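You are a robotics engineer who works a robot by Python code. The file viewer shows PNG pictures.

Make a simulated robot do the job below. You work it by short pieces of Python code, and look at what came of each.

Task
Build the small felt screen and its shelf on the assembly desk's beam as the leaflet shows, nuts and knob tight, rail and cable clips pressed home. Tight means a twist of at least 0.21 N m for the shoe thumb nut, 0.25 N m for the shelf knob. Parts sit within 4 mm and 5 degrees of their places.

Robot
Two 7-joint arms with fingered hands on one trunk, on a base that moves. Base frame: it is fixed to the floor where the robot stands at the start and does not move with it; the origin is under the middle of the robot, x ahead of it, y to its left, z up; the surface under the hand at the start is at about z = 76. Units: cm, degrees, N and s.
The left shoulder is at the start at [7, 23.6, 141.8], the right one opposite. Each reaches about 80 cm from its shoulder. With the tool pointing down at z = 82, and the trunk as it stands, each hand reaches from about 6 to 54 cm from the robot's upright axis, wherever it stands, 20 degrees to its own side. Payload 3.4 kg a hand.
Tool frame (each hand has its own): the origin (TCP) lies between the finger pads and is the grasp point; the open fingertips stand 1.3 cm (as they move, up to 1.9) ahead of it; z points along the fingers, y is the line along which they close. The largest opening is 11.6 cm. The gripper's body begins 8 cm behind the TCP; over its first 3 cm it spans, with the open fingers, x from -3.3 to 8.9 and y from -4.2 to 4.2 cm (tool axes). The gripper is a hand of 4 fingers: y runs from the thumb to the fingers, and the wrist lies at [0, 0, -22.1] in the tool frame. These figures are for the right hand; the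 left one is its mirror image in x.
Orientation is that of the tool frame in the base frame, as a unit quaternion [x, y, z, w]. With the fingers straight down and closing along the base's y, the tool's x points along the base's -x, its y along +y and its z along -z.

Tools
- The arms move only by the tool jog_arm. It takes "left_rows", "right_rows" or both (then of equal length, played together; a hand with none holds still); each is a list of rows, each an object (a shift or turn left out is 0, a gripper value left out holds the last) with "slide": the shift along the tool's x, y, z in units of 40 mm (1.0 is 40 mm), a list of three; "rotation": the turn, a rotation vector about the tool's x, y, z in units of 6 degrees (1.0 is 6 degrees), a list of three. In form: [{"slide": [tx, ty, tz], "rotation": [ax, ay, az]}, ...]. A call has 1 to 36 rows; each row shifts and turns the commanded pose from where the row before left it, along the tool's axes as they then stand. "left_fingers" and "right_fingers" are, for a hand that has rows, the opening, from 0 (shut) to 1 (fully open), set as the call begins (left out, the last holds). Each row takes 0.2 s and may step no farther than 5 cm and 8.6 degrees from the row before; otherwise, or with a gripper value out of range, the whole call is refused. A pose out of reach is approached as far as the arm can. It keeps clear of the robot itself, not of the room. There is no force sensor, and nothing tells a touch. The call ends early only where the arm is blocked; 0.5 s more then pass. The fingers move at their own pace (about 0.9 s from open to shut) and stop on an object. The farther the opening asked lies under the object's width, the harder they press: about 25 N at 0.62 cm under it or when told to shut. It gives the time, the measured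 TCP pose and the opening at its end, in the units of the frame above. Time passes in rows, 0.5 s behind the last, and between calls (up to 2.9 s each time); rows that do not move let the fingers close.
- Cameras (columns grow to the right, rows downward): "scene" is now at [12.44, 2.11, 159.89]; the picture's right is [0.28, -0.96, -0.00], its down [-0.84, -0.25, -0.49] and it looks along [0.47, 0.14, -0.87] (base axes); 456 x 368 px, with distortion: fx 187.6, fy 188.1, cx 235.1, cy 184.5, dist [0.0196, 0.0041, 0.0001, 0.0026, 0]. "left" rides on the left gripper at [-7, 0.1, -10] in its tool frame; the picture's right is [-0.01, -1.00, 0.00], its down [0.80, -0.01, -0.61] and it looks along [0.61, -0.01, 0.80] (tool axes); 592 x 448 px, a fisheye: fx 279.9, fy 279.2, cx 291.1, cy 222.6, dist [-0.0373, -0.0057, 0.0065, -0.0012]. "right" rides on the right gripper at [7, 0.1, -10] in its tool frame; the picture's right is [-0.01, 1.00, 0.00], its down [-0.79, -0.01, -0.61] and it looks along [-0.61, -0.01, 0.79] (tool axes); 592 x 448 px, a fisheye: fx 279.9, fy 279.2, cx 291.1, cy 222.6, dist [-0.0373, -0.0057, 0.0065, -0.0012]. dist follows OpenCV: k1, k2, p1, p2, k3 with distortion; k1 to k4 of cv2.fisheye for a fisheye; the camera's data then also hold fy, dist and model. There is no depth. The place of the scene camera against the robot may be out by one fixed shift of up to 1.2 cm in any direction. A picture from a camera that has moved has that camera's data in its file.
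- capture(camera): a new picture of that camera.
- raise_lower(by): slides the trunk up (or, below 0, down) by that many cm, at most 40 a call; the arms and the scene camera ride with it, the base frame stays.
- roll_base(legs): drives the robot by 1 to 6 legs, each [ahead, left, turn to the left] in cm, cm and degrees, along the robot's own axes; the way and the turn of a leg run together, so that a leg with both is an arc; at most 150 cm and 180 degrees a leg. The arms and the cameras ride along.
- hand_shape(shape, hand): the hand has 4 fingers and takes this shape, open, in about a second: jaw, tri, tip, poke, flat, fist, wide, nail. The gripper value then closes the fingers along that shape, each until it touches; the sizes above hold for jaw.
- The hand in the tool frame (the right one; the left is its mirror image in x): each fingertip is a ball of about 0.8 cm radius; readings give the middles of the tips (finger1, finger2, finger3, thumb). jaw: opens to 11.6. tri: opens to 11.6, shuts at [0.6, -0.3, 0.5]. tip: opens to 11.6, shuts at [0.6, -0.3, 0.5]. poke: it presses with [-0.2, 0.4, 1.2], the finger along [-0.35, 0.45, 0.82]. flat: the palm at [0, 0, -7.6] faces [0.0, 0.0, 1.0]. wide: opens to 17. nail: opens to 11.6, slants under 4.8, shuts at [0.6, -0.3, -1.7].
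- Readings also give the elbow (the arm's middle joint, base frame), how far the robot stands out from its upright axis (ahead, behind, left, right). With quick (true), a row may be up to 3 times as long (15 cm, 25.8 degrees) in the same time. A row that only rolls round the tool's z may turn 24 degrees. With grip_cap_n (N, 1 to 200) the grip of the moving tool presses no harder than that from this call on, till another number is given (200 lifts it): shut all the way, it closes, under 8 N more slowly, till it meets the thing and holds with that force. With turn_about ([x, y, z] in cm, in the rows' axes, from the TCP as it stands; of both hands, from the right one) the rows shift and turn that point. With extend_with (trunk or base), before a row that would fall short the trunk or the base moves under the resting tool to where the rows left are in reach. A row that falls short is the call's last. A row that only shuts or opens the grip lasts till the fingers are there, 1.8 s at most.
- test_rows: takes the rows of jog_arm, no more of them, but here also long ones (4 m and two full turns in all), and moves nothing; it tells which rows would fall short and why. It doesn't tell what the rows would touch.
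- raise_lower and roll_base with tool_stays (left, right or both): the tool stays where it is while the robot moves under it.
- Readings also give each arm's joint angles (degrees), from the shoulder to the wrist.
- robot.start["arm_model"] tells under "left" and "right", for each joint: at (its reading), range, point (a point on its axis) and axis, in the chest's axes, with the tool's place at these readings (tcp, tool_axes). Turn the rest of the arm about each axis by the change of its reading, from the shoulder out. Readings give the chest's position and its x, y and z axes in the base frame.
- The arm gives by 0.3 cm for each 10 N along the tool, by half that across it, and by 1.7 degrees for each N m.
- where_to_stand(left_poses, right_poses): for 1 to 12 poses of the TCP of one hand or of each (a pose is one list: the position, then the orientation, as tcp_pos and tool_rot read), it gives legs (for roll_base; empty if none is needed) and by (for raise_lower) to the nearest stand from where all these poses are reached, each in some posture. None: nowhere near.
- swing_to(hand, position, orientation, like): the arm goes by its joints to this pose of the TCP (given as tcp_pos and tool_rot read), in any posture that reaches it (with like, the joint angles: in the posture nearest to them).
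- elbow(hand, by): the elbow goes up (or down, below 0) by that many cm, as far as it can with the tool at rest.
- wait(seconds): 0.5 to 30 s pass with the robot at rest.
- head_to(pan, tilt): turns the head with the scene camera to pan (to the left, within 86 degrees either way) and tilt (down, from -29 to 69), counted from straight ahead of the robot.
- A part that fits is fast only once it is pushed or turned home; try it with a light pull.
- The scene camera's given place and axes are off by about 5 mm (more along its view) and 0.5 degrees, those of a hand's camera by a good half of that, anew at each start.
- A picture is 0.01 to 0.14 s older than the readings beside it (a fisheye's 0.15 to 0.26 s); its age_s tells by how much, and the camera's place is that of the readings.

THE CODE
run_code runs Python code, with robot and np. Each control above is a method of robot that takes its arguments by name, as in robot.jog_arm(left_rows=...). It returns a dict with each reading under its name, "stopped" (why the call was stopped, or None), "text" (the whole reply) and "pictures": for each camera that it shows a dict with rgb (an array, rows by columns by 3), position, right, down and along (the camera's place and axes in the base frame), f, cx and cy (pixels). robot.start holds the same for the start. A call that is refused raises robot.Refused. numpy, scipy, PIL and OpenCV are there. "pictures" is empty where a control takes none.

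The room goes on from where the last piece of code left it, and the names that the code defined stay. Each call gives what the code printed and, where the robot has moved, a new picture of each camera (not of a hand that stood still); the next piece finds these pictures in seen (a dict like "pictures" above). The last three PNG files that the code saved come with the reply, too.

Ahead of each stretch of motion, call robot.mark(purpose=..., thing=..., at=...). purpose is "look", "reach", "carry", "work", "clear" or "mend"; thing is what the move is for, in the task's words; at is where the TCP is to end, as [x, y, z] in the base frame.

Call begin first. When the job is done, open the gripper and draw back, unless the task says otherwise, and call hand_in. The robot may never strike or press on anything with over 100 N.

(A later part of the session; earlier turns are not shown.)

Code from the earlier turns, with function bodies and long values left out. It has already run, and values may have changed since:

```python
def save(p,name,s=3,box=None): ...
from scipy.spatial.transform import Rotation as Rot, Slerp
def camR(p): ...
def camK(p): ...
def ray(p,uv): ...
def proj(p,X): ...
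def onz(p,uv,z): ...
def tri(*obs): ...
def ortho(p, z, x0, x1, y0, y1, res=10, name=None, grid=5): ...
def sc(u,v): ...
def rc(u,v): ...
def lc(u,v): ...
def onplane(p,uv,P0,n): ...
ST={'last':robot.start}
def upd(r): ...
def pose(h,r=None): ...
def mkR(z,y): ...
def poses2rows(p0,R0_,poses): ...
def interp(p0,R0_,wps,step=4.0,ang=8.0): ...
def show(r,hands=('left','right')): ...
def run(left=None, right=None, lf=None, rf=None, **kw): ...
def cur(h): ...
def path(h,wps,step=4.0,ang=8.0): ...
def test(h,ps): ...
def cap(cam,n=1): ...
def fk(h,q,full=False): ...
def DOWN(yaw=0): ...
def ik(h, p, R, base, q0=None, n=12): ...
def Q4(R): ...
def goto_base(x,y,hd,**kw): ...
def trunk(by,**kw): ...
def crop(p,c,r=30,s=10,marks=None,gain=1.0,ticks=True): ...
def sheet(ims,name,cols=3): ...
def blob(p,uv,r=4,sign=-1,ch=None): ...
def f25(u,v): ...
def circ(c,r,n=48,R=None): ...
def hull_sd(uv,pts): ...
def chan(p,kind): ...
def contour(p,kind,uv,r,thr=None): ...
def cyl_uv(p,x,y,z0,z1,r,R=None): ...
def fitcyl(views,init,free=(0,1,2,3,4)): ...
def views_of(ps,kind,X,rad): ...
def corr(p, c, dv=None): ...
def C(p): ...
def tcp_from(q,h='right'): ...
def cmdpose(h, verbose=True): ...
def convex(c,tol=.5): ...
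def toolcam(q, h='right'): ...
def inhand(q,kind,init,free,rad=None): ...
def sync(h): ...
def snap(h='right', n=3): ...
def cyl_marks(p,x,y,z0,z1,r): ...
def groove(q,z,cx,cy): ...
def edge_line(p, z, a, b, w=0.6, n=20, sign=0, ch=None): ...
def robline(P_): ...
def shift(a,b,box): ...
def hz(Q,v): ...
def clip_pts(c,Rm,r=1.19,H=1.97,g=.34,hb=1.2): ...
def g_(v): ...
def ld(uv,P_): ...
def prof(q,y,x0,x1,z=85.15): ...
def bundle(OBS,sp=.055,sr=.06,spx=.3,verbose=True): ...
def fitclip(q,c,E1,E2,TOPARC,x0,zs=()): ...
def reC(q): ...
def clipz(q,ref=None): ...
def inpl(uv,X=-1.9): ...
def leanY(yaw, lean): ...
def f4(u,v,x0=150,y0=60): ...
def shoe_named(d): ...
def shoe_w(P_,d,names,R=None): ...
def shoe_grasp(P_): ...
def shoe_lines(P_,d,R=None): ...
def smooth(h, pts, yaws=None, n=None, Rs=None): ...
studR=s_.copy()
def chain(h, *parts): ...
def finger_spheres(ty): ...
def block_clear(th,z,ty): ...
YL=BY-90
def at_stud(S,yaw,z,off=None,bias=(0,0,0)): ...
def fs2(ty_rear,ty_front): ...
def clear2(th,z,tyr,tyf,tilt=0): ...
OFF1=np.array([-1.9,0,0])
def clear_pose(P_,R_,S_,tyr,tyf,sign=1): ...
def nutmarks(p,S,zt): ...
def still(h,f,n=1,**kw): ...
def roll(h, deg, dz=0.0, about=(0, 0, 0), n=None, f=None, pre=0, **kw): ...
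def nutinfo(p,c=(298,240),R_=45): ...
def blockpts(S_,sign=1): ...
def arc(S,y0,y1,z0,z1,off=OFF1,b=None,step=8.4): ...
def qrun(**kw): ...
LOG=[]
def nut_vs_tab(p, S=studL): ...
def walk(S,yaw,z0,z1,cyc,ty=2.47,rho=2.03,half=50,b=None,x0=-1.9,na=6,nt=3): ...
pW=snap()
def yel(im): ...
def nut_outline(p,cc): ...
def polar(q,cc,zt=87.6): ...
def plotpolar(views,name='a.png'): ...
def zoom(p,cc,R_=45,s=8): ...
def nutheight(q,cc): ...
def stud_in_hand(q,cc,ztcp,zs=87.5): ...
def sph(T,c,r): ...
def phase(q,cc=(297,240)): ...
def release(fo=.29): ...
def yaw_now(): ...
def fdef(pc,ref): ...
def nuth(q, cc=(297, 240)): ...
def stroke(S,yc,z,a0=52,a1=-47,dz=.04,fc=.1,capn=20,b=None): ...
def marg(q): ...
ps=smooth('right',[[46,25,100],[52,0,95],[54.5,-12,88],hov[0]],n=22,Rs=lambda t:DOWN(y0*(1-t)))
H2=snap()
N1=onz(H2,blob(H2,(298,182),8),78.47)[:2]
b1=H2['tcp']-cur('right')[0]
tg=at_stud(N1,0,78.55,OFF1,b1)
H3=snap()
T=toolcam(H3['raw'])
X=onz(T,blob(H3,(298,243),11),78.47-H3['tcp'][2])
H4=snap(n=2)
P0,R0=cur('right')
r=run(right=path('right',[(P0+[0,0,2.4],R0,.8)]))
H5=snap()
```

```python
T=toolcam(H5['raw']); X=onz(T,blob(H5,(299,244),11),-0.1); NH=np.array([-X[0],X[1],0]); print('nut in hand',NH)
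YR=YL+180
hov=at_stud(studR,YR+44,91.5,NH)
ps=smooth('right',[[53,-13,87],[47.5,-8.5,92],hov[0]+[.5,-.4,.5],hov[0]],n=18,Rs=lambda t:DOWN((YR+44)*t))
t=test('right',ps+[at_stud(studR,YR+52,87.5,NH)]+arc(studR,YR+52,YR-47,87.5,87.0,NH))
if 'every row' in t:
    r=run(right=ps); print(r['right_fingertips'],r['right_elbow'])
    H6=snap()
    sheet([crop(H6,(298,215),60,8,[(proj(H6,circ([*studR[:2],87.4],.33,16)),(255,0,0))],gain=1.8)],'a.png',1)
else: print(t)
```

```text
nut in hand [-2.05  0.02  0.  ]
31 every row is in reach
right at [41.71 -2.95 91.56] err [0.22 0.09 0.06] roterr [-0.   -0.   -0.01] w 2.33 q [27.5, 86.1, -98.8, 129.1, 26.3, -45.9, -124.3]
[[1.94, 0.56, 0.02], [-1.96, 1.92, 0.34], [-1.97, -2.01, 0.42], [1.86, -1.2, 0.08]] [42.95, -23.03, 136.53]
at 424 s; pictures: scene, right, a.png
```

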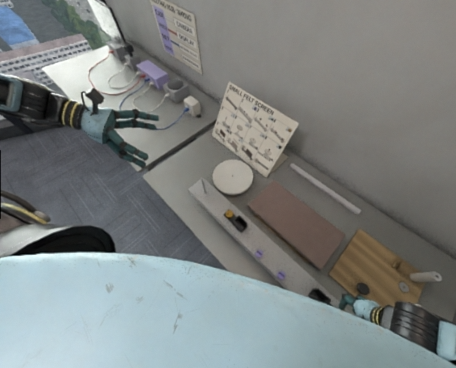

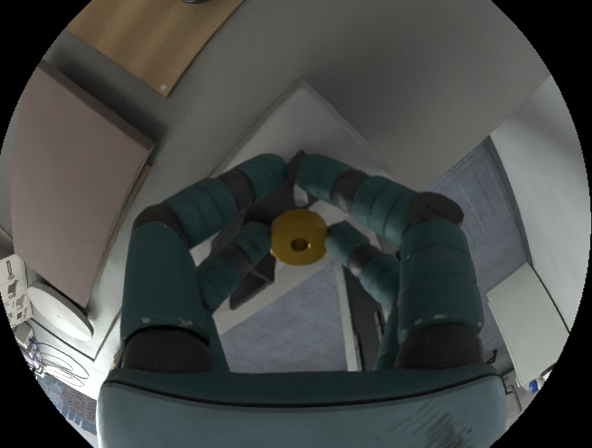

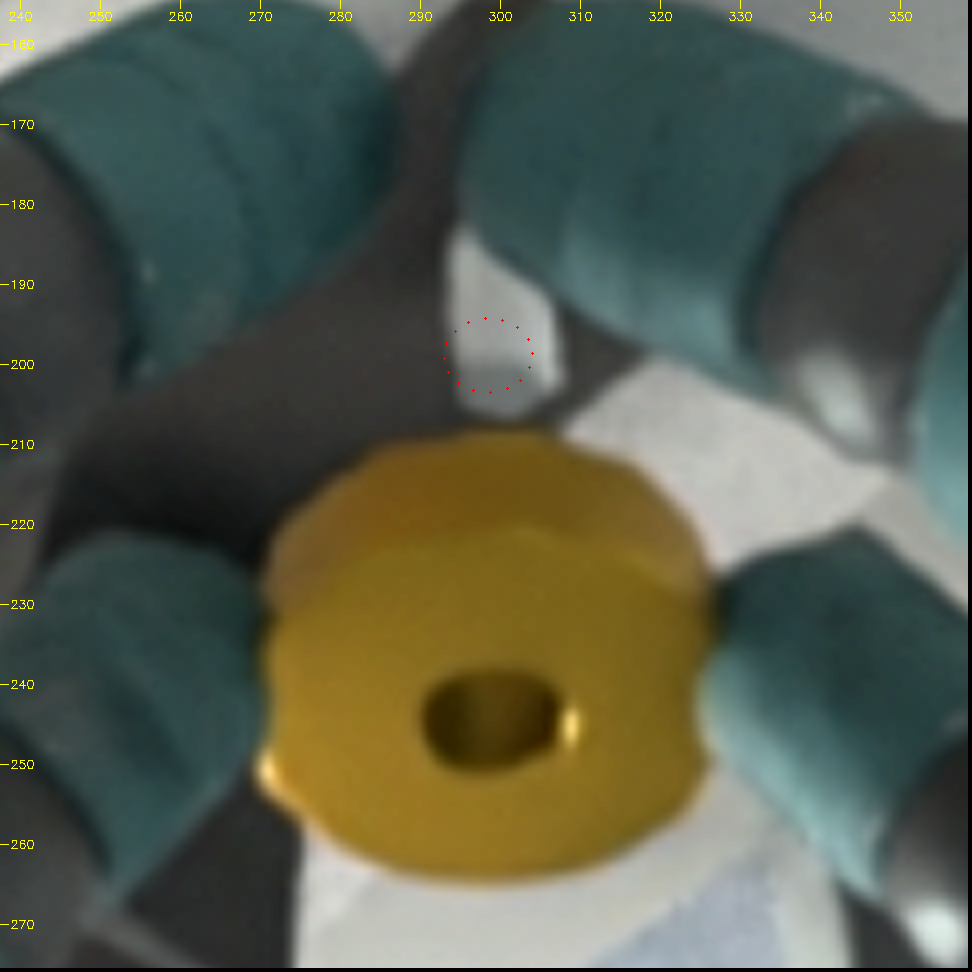

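```python
T=toolcam(H6['raw']); print(H6['tcp'])
Xs=onz(T,(300.4,203.2),87.45-91.55); Xs=np.array([-Xs[0],Xs[1],0]); Xn=onz(T,blob(H6,(299,244),10),-0.02); Xn=np.array([-Xn[0],Xn[1],0]); print(Xs,Xn)
P0,R0=cur('right'); Sc=P0+R0.apply(Xs); print('stud in commanded terms',Sc)
SR=np.array([Sc[0],Sc[1],87.45]); NH=Xn; b0=np.zeros(3)
robot.mark(purpose='carry',thing='shoe thumb nut',at=list(at_stud(SR,YR+44,87.9,NH)[0]))
ps=path('right',[(*at_stud(SR,YR+44,89.4,NH),1.1),(*at_stud(SR,YR+44,88.5,NH),.3)])
print([round(clear_pose(a,b_,studR,2,.8,-1),2) for a,b_ in ps])
r=run(right=ps); print(r['right_fingertips'])
H7=snap()
sheet([crop(q,(298,225),50,6,gain=1.8) for q in (H6,H7)],'a.png',2)
```

```text
[41.55 -2.98 91.55]
[-2.32  0.21  0.  ] [-2.    0.03  0.  ]
stud in commanded terms [39.79 -1.46 91.5 ]
[np.float64(1.59), np.float64(1.09), np.float64(0.98), np.float64(0.91), np.float64(0.83)]
right at [41.32 -2.95 88.46] err [ 0.17 -0.02 -0.04] roterr [-0.   -0.   -0.01] w 2.26 q [33.7, 81.1, -107.8, 123.8, 23.5, -43.9, -120.5]
[[1.94, 0.56, 0.02], [-1.88, 1.88, 0.34], [-1.87, -1.85, 0.45], [1.86, -1.2, 0.08]]
at 426 s; pictures: scene, right, a.png
```

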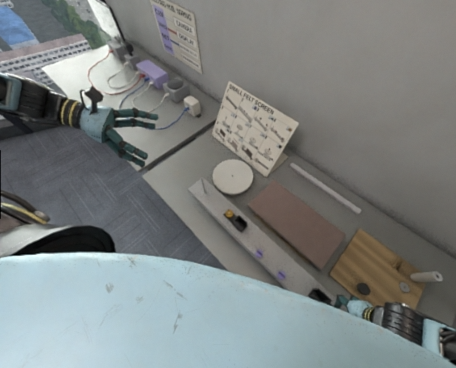

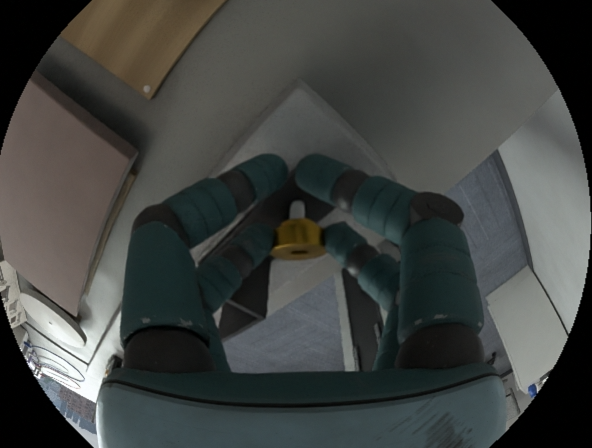

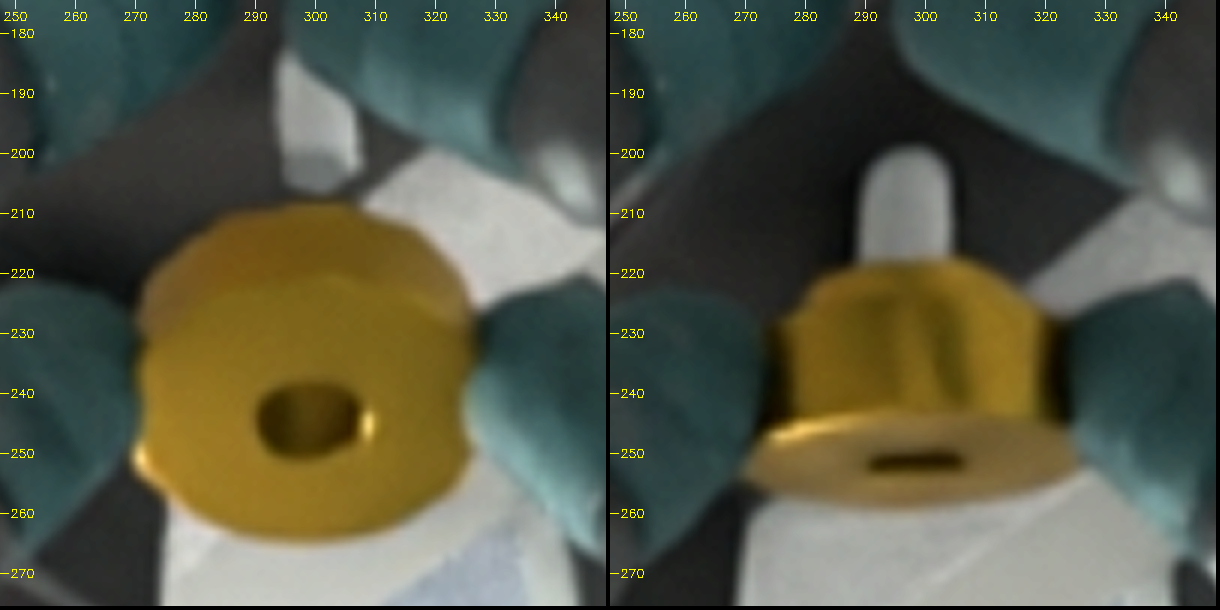

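```python
H7=snap(n=6); T=toolcam(H7['raw']); T6=toolcam(H6['raw']); print(H7['tcp'])
X=onz(T,(296.7,199),85.58-88.48); print('foot near edge',-X[0],X[1])
def tp(x,y,z): return np.array([-x,y,-z])
def nutmodel(T,cx,cy,cz,tilt,prof=((0,1.43),(0,.43),(.95,1.43),(1.47,.8))):
    Rn=Rot.from_euler('y',tilt,degrees=True); o=[]
    for (d,rr),col in zip(prof,((0,255,0),(0,255,0),(0,255,255),(255,0,255))):
        o.append((proj(T,tp(cx,cy,cz)+Rn.apply(circ([0,0,-d],rr,36))),col))
    return o
def studm(T,x,y,ztcp,zt=87.45): return [(proj(T,np.r_[circ(tp(x,y,ztcp-85.58),.4,20),circ(tp(x,y,ztcp-zt),.27,20)]),(255,0,0))]
sheet([crop(H7,(298,225),40,9,gain=2.2),crop(H7,(298,225),40,9,nutmodel(T,-2.25,0,-.1,33)+studm(T,-1.78,-.07,88.48),gain=2.2),crop(H6,(298,225),40,9,gain=2.2),crop(H6,(298,225),40,9,nutmodel(T6,-2.0,0.03,0,0)+studm(T6,-2.15,.2,91.55),gain=2.2)],'a.png',2)
```

```text
[41.24 -2.9  88.53]
foot near edge -1.2455804738203122 -0.031117524471965224
at 428 s; pictures: a.png
```

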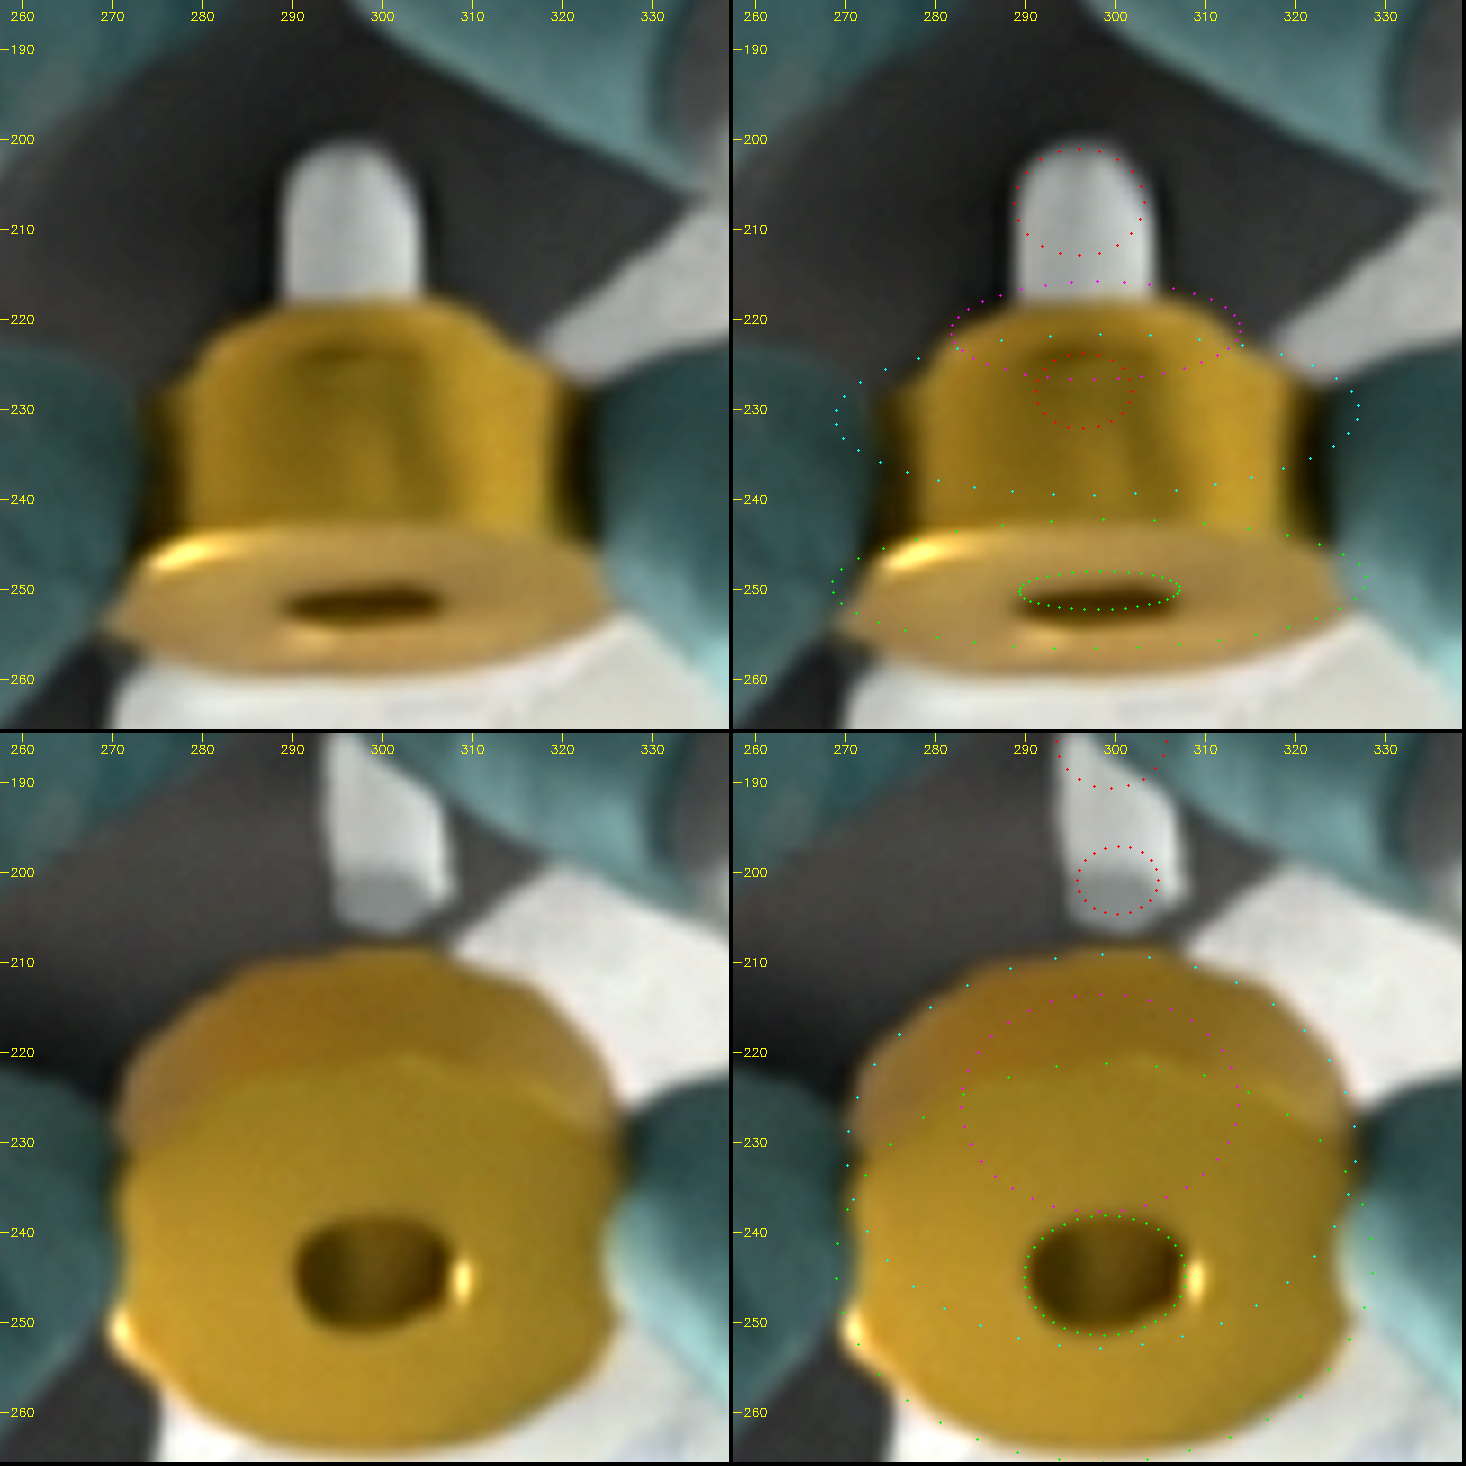

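```python
robot.mark(purpose='mend',thing='shoe thumb nut',at=list(cur('right')[0]+cur('right')[1].apply([.25,0,0])))
def nudge(dx=0,dy=0,dz=0,n=2,h='right',**kw):
    P0,R0=cur(h); d=R0.apply([dx,dy,dz]); return run(**{h:[(P0+d*t,R0) for t in np.linspace(0,1,n+1)[1:]]},**kw)
r=nudge(.28,0,0,3); print(r['right_fingertips'])
H8=snap(n=4)
sheet([crop(q,(298,225),40,8,gain=2.2) for q in (H7,H8)],'a.png',2)
```

```text
right at [41.62 -3.07 88.55] err [0.28 0.07 0.05] roterr [-0.   -0.   -0.11] w 2.26 q [33.7, 81.2, -107.7, 123.5, 23.7, -43.5, -120.8]
[[1.94, 0.56, 0.02], [-1.93, 1.79, 0.35], [-1.87, -1.85, 0.45], [1.86, -1.2, 0.08]]
at 429 s; pictures: scene, a.png
```

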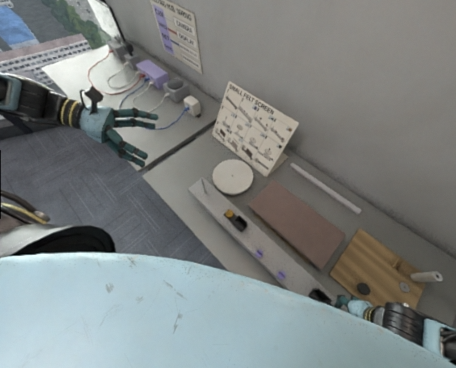

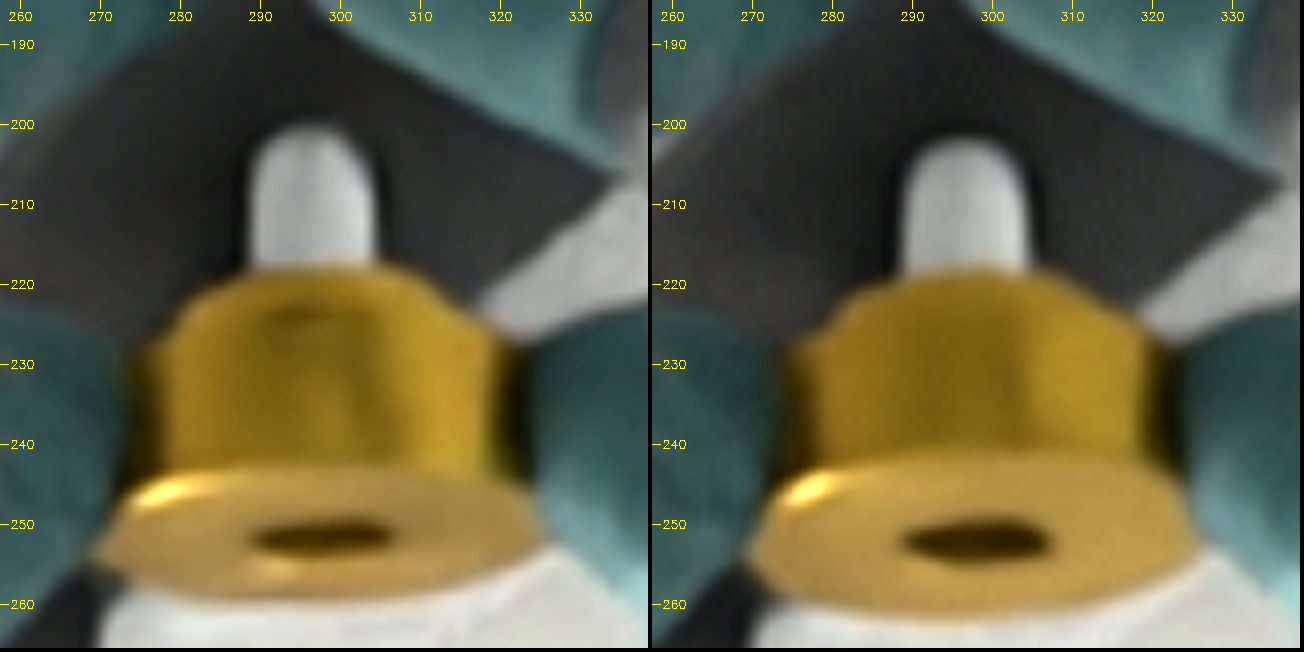

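```python
r=nudge(.3,0,0.03,3); print(r['right_fingertips'])
H9=snap(n=4)
sheet([crop(q,(298,225),45,7,gain=2.2) for q in (H8,H9)],'a.png',2)
```

```text
right at [41.63 -3.3  88.5 ] err [0.09 0.06 0.03] roterr [-0.15 -0.06 -0.11] w 2.21 q [33.8, 81.5, -107.7, 123.0, 24.2, -43.0, -121.4]
[[1.94, 0.56, 0.02], [-1.93, 1.79, 0.35], [-1.91, -1.76, 0.43], [1.86, -1.2, 0.08]]
at 432 s; pictures: scene, a.png
```

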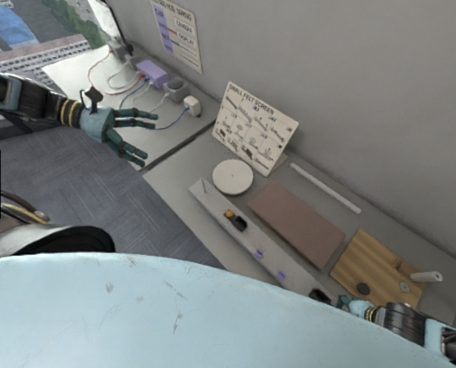

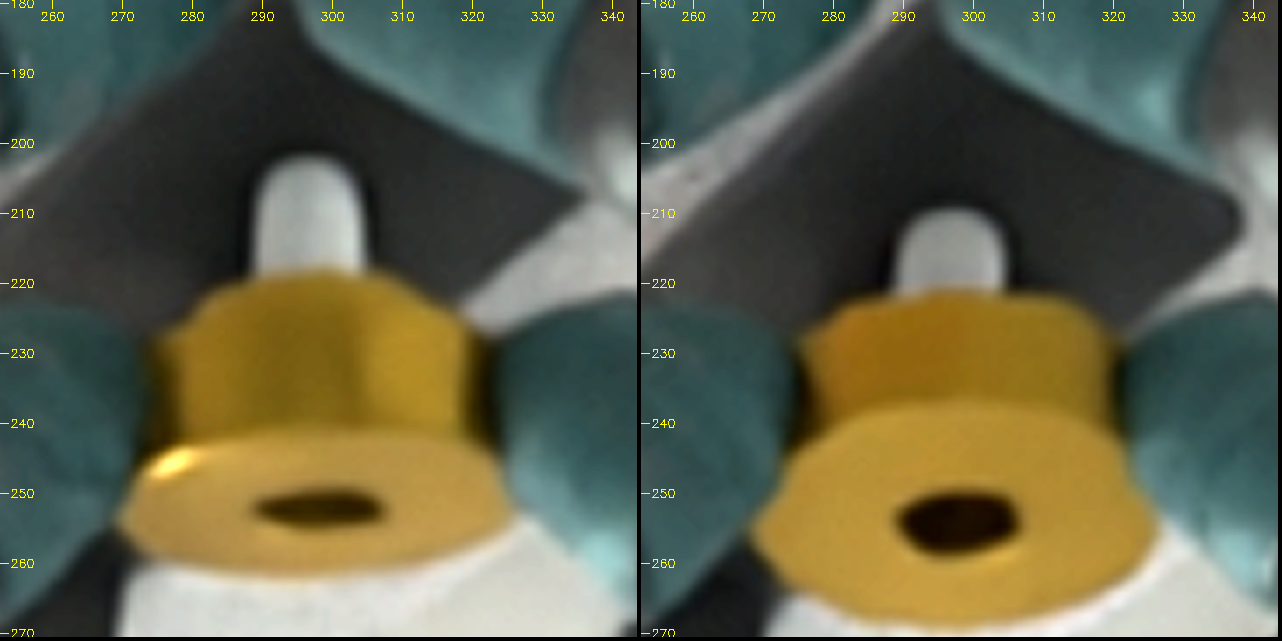

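```python
r=nudge(.17,0,0.2,3); print(r['right_fingertips'])
H10=snap(n=4)
sheet([crop(q,(298,235),45,7,gain=2.2) for q in (H9,H10)],'a.png',2)
```

```text
right at [41.76 -3.51 88.15] err [ 0.11 -0.02 -0.12] roterr [-0.15 -0.06 -0.11] w 2.2 q [33.7, 81.2, -107.7, 122.5, 24.1, -42.7, -121.4]
[[1.94, 0.56, 0.02], [-1.93, 1.79, 0.35], [-1.91, -1.76, 0.43], [1.86, -1.2, 0.08]]
at 435 s; pictures: scene, a.png
```

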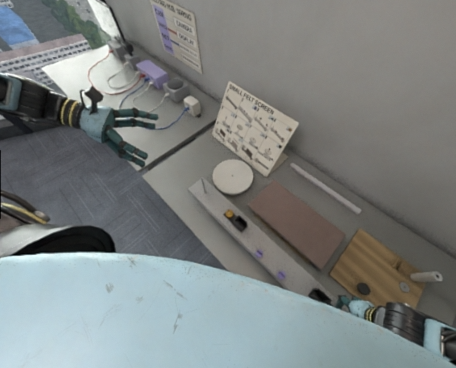

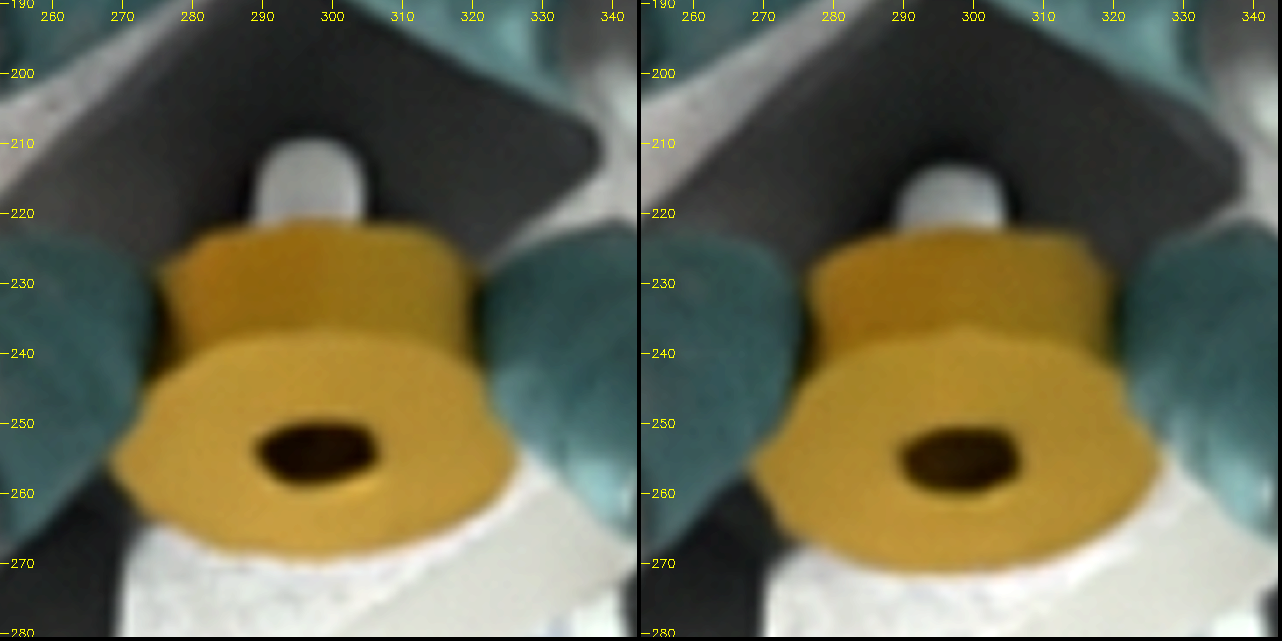

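```python
r=nudge(.15,0,0.35,3); print(r['right_fingertips'])
H11=snap(n=4)
sheet([crop(q,(298,240),45,7,gain=2.2) for q in (H10,H11)],'a.png',2)
```

```text
right at [41.93 -3.66 87.93] err [ 0.18 -0.06  0.01] roterr [-0.15 -0.06 -0.11] w 2.2 q [33.6, 80.9, -107.7, 121.7, 24.3, -42.2, -121.6]
[[1.94, 0.56, 0.02], [-1.88, 1.75, 0.34], [-1.91, -1.76, 0.43], [1.86, -1.2, 0.08]]
at 438 s; pictures: scene, a.png
```

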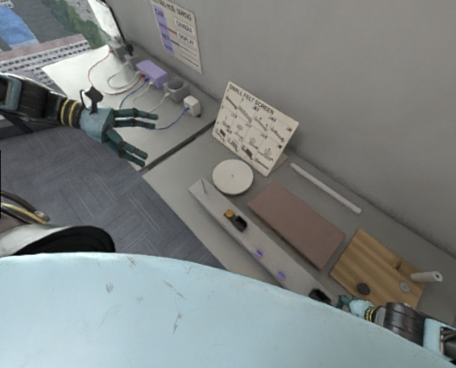

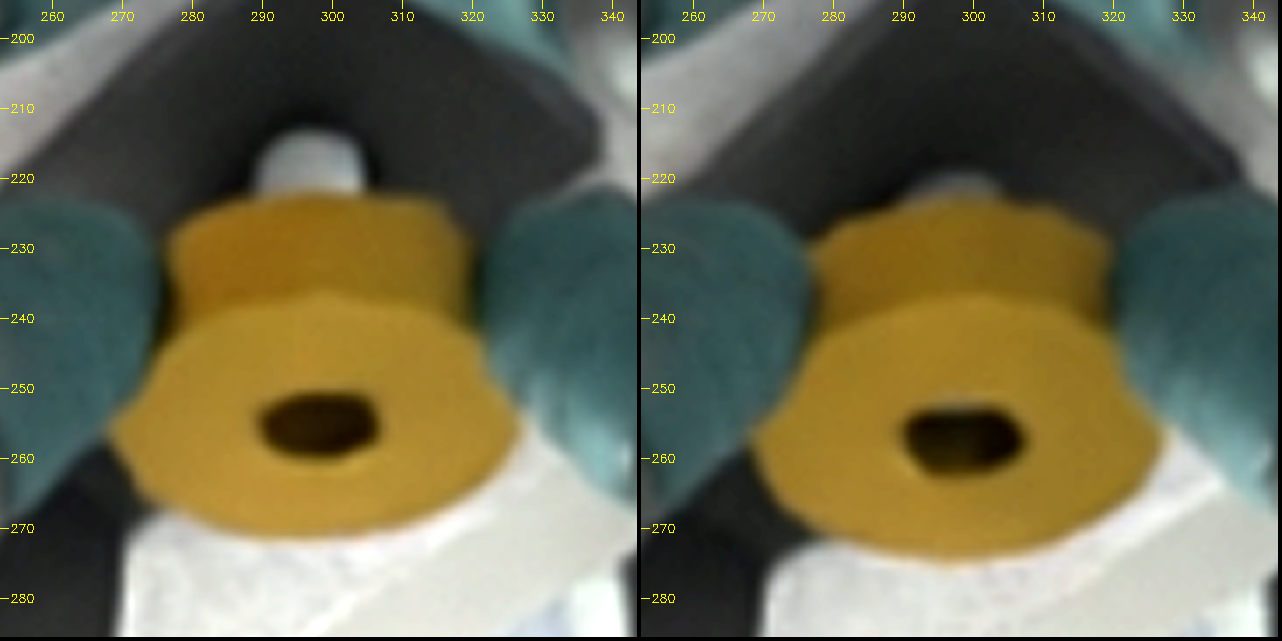

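```python
robot.mark(purpose='carry',thing='shoe thumb nut',at=list(cur('right')[0]))
release()
H12=snap(n=4); print(ST['last']['right_fingertips'])
print(nutheight(H12,(298,248)),stud_in_hand(H12,(298,248),87.93),nuth(H12,(298,248)),H12['tcp'],cur('right')[0])
sheet([crop(q,(298,240),45,7,gain=2.2) for q in (H11,H12)],'a.png',2)
```

```text
[[1.85, 2.46, 0.54], [-1.87, 2.52, 0.49], [-1.96, -2.45, 0.5], [1.89, -2.49, 0.48]]
(array([87.65,  0.01,  1.48]), np.float64(0.2996318590324689), array([39.99, -1.39])) [-2.83 -0.07] 0.9293879098214112 [41.83 -3.56 87.95] [41.75 -3.6  87.92]
at 439 s; pictures: scene, right, a.png
```

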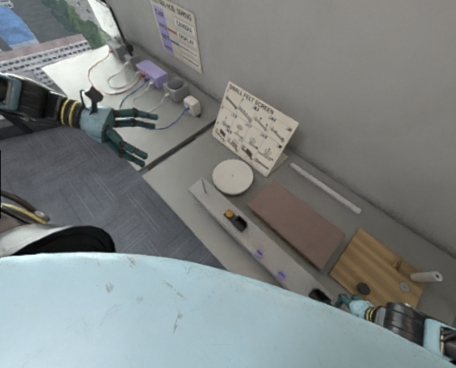

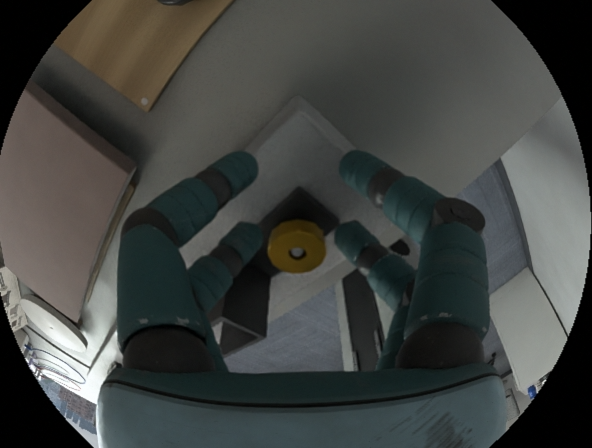

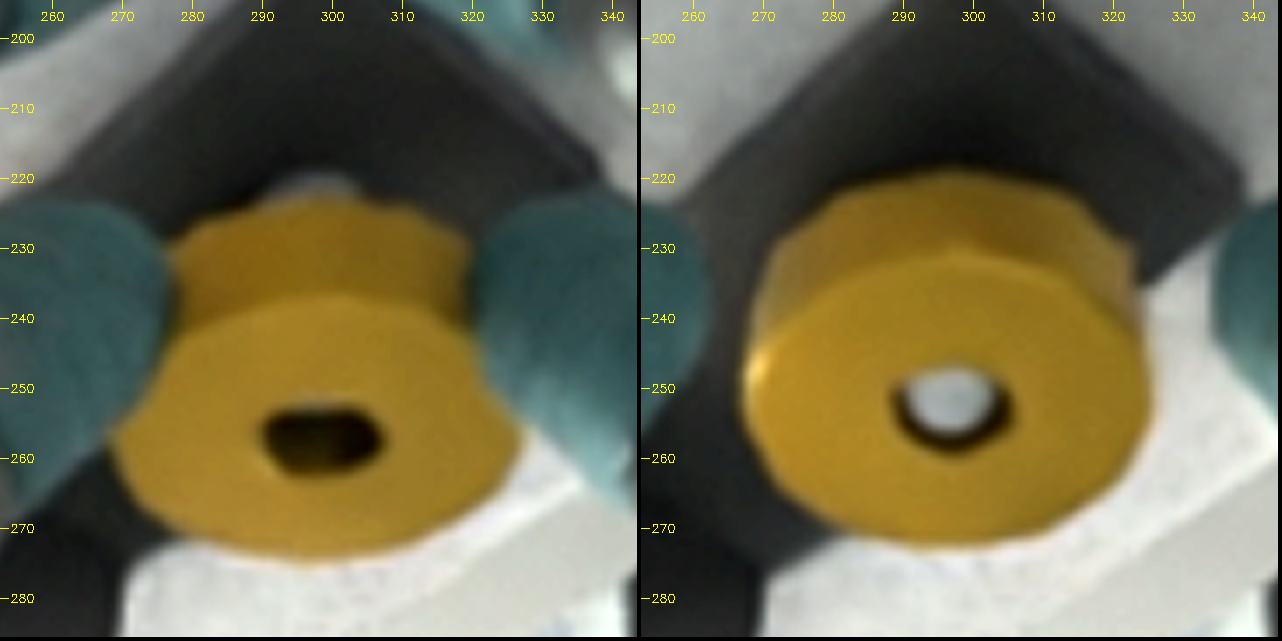

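```python
P0,R0=cur('right'); SR=P0+R0.apply([-2.83,-0.07,0]); SR[2]=87.45; print(SR); b0=np.zeros(3)
def stroke(S,yc,z,a0=52,a1=-47,dz=.04,fc=.1,capn=15,b=None,rel=True):
    if rel: release()
    y0=yc+(yaw_now()-yc+180)%360-180
    ps=arc(S,y0,yc+a0,cur('right')[0][2],z,OFF1,b)
    if len(ps)<3: ps=path('right',[(*ps[-1],.5)])
    r=qrun(right=ps); po=snap(n=2)
    r=still('right',fc,grip_cap_n=capn); f0=r['right_fingertips']
    r=qrun(right=arc(S,yc+a0,yc+a1,z,z-dz,OFF1,b)); f1=r['right_fingertips']; pc=snap(n=2)
    lost=(phase(pc)-phase(po)-(a1-a0)+15)%30-15
    print('t %.0f h %.2f -> %.2f lost %.0f'%(r['time_s'],nuth(po),nuth(pc),lost),'at',nutinfo(po)['out'].round(1),nutinfo(pc)['out'].round(1),'e',r['e'],'er',r['er'],'tips',f1[1],f1[2])
    LOG.append((po,pc,r)); return r['er'][2]>.55 or np.linalg.norm(r['e'][:2])>.5
robot.mark(purpose='work',thing='shoe thumb nut',at=list(at_stud(SR,YR-47,87.4,OFF1,b0)[0]))
n0=len(LOG)
stroke(SR,YR,87.55,dz=.12,b=b0,rel=False)
stroke(SR,YR,87.48,b=b0)
sheet([crop(q,(297,238),40,5,gain=1.8) for l in LOG[n0:] for q in l[:2]],'a.png',4)
```

```text
[39.91 -1.44 87.45]
t 448 h 0.94 -> 1.02 lost -2 at [298.  237.2] [298.6 238. ] e [ 0.13 -0.01 -0.06] er [-0.25  0.03  0.11] tips [-1.96, 1.9, 0.46] [-1.92, -1.83, 0.3]
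t 457 h 0.93 -> 1.03 lost 12 at [298.1 238.2] [298.6 238.6] e [ 0.21 -0.02 -0.15] er [-0.25  0.03  0.11] tips [-1.86, 1.89, 0.52] [-1.88, -1.95, 0.41]
at 457 s; pictures: scene, right, a.png
```

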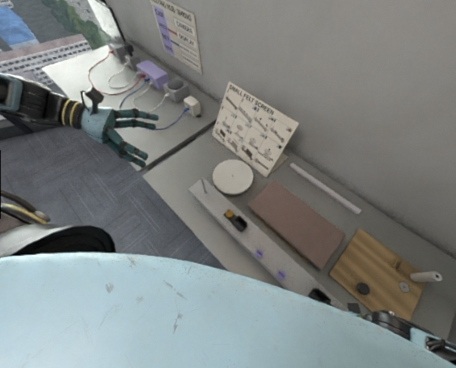

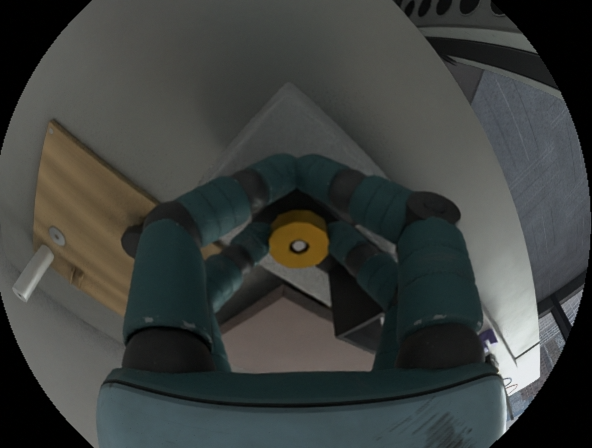

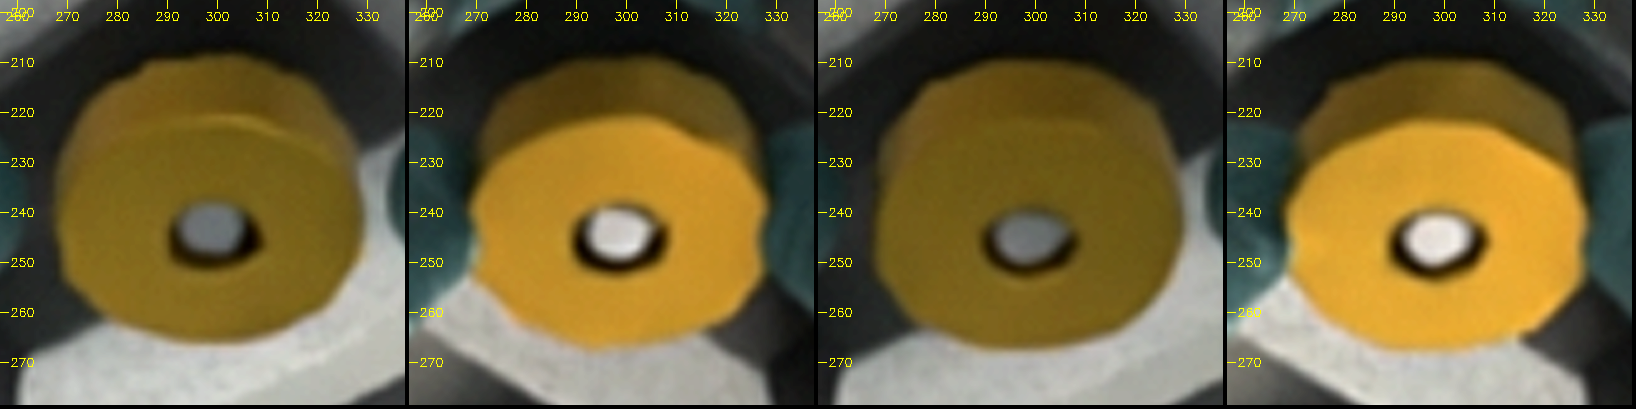

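```python
print([round(nutheight(q,(297,240))[0][0]-87.5,3) for l in LOG[n0:] for q in l[:2]])
release()
w=walk(SR,YR,87.42,87.38,1,ty=2.47,rho=1.68,b=b0,na=6,nt=3)
pre=[at_stud(SR,YR-47*(1-t),87.44,OFF1-np.array([1.3*t,0,0]),b0) for t in np.linspace(0,1,7)[1:]]
pre.append(((pre[-1][0]+w[0][0])/2,w[0][1]))
end=at_stud(SR,YR,87.38,OFF1-np.array([1.3,0,0]),b0)
ps=pre+w+[((w[-1][0]+end[0])/2,end[1]),end]
print(len(ps),min(clear_pose(a,b_,SR,2.5,2.5,-1) for a,b_ in ps))
r=qrun(right=ps); print(r['e'],r['er'],r['right_fingertips'])
pW3=snap(); print(nutheight(pW3,(297,261)),stud_in_hand(pW3,(297,261),87.38))
sheet([crop(pW,(296,255),45,6,gain=1.6),crop(pW3,(296,255),45,6,gain=1.6)],'a.png',2)
```

```text
[np.float64(0.15), np.float64(0.119), np.float64(0.104), np.float64(0.105)]
25 1.5093325316703476
[ 0.13 -0.09  0.01] [-0.16  0.   -0.12] [[1.93, 2.44, 0.54], [-1.97, 2.45, 0.59], [-1.83, -2.17, 0.32], [1.88, -2.54, 0.48]]
(array([87.59, -0.  ,  1.46]), np.float64(0.31271323753191616), array([39.97, -1.47])) [-3.21  0.04]
at 464 s; pictures: scene, right, a.png
```

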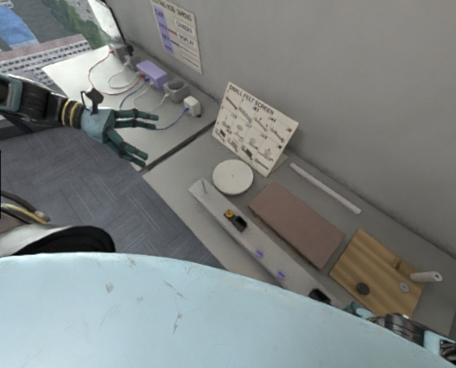

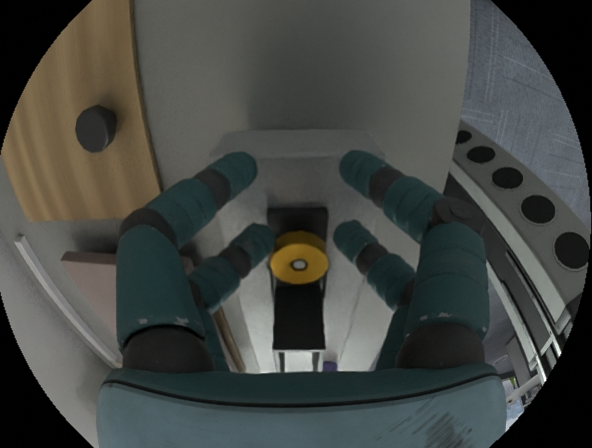

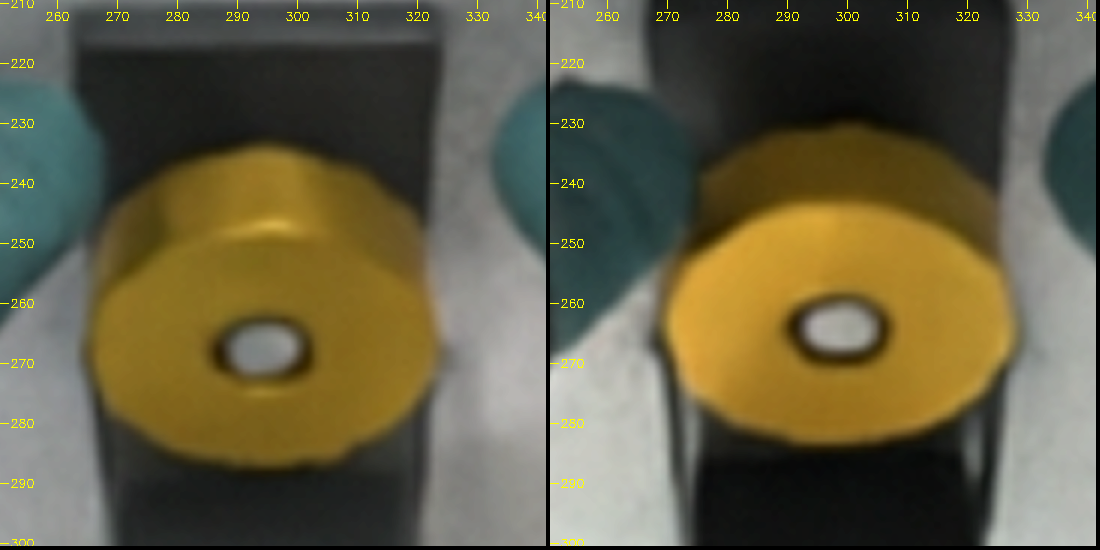

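```python
ps=[at_stud(SR,YR+52*t,87.42,OFF1-np.array([1.3*(1-t),0,0]),b0) for t in np.linspace(0,1,8)[1:]]
r=qrun(right=ps,rf=.3)
def grip_turn(S,yc,z,a0=52,a1=-47,dz=.035,fc=.1,capn=15,b=None):
    r=still('right',fc,grip_cap_n=capn)
    return qrun(right=arc(S,yc+a0,yc+a1,z,z-dz,OFF1,b))
def back(S,yc,z,a0=52,b=None):
    release(); y0=yc+(yaw_now()-yc+180)%360-180
    return qrun(right=arc(S,y0,yc+a0,cur('right')[0][2],z,OFF1,b))
z=87.42; PO=[]
for i in range(7):
    if i: back(SR,YR,z,b=b0)
    PO.append(snap(n=1))
    r=grip_turn(SR,YR,z,b=b0); z-=.035
    print(r['time_s'],r['e'],r['er'],r['right_fingertips'][1:3])
    if r['er'][2]>.55 or np.linalg.norm(r['e'][:2])>.5: break
pc=snap()
print([round(nutheight(q,(297,240))[0][0]-87.5,2) for q in PO+[pc]],[round(nuth(q),2) for q in PO+[pc]],[nutinfo(q)['out'].round(1) for q in PO+[pc]])
sheet([crop(q,(297,238),40,4,gain=1.8) for q in PO+[pc]],'a.png',4)
```

```text
473.9 [ 0.15 -0.    0.02] [0.11 0.04 0.01] [[-2.04, 1.87, 0.43], [-1.89, -1.95, 0.46]]
486.1 [ 0.18 -0.   -0.04] [-0.04  0.11  0.26] [[-1.95, 1.87, 0.35], [-1.91, -1.87, 0.39]]
498.2 [ 0.28 -0.13  0.19] [ 0.    0.   -0.25] [[-1.9, 2.01, 0.39], [-1.87, -1.88, 0.45]]
510.5 [ 0.11 -0.03  0.17] [-0.03 -0.25  0.01] [[-1.9, 2.04, 0.37], [-1.85, -1.91, 0.39]]
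522.5 [ 0.24 -0.    0.08] [-0.25  0.03  0.01] [[-1.89, 1.99, 0.4], [-1.89, -1.93, 0.41]]
534.7 [0.13 0.04 0.15] [-0.08  0.21  0.37] [[-1.93, 2.07, 0.41], [-1.83, -1.95, 0.35]]
546.7 [ 0.33 -0.02  0.14] [0.03 0.25 0.01] [[-1.85, 2.05, 0.42], [-1.87, -1.84, 0.41]]
[np.float64(0.06), np.float64(0.0), np.float64(-0.06), np.float64(-0.07), np.float64(-0.11), np.float64(-0.13), np.float64(-0.19), np.float64(-0.18)] [np.float64(0.97), np.float64(0.97), np.float64(1.0), np.float64(1.0), np.float64(1.03), np.float64(1.05), np.float64(1.07), np.float64(1.1)] [array([298.6, 238.4]), array([298. , 237.6]), array([298.7, 236.6]), array([299.5, 236.1]), array([299.8, 236.2]), array([298.4, 234.9]), array([300.1, 234. ]), array([300. , 234.5])]
at 547 s; pictures: scene, right, a.png
```

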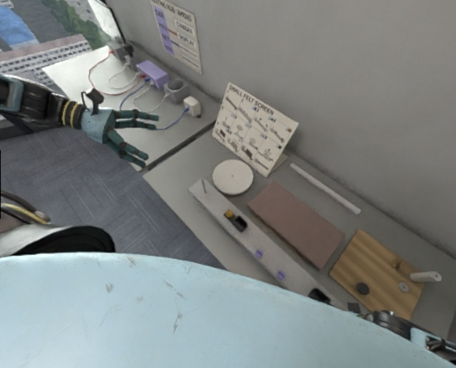

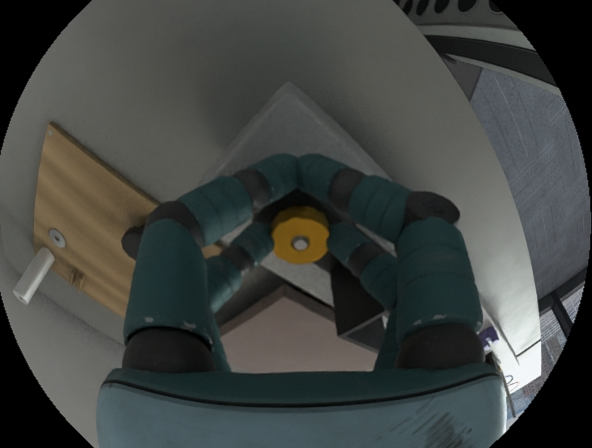

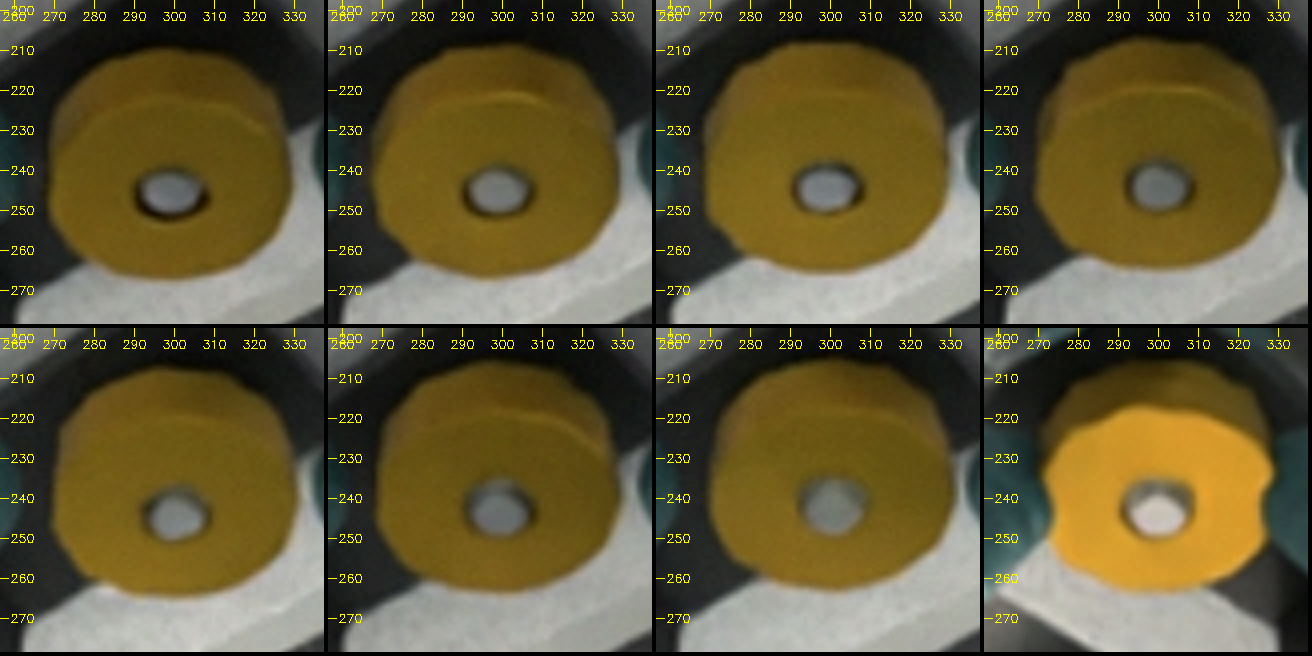

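```python
z=86.9; PO=[]
for i in range(5):
    back(SR,YR,z,b=b0)
    PO.append(snap(n=1))
    r=grip_turn(SR,YR,z,b=b0); z-=.05
    print(r['time_s'],r['right_tcp_pos'],r['e'],r['er'],r['right_fingertips'][1:3])
    if r['er'][2]>.55 or np.linalg.norm(r['e'][:2]-[.2,0])>.4: break
pc=snap()
print([round(nuth(q),2) for q in PO+[pc]],[nutinfo(q)['out'].round(1) for q in PO+[pc]])
sheet([crop(q,(297,238),40,4,gain=1.8) for q in PO+[pc]],'a.png',3)
```

```text
558.7 [38.73, -2.76, 87.18] [ 0.25 -0.07  0.31] [-0.04  0.11 -0.14] [[-1.88, 2.0, 0.39], [-1.86, -1.84, 0.35]]
570.7 [38.61, -2.72, 87.18] [ 0.13 -0.03  0.36] [-0.23  0.28  0.01] [[-1.88, 2.02, 0.41], [-1.94, -1.96, 0.45]]
582.9 [38.78, -2.71, 87.13] [ 0.3  -0.02  0.36] [ 0.08 -0.21 -0.14] [[-1.9, 1.91, 0.38], [-1.97, -2.01, 0.46]]
595.2 [38.74, -2.74, 87.06] [ 0.26 -0.05  0.34] [-0.07 -0.15 -0.1 ] [[-1.96, 1.97, 0.4], [-1.88, -1.89, 0.41]]
607.5 [38.8, -2.68, 87.26] [0.32 0.01 0.59] [-0.29  0.13  0.22] [[-1.88, 1.97, 0.51], [-1.93, -1.98, 0.47]]
[np.float64(1.12), np.float64(1.17), np.float64(1.18), np.float64(1.22), np.float64(1.24), np.float64(1.25)] [array([298.6, 236.8]), array([299.4, 235.3]), array([299.8, 236. ]), array([299.3, 235.8]), array([299.4, 234.8]), array([299.5, 234.9])]
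at 607 s; pictures: scene, a.png
```

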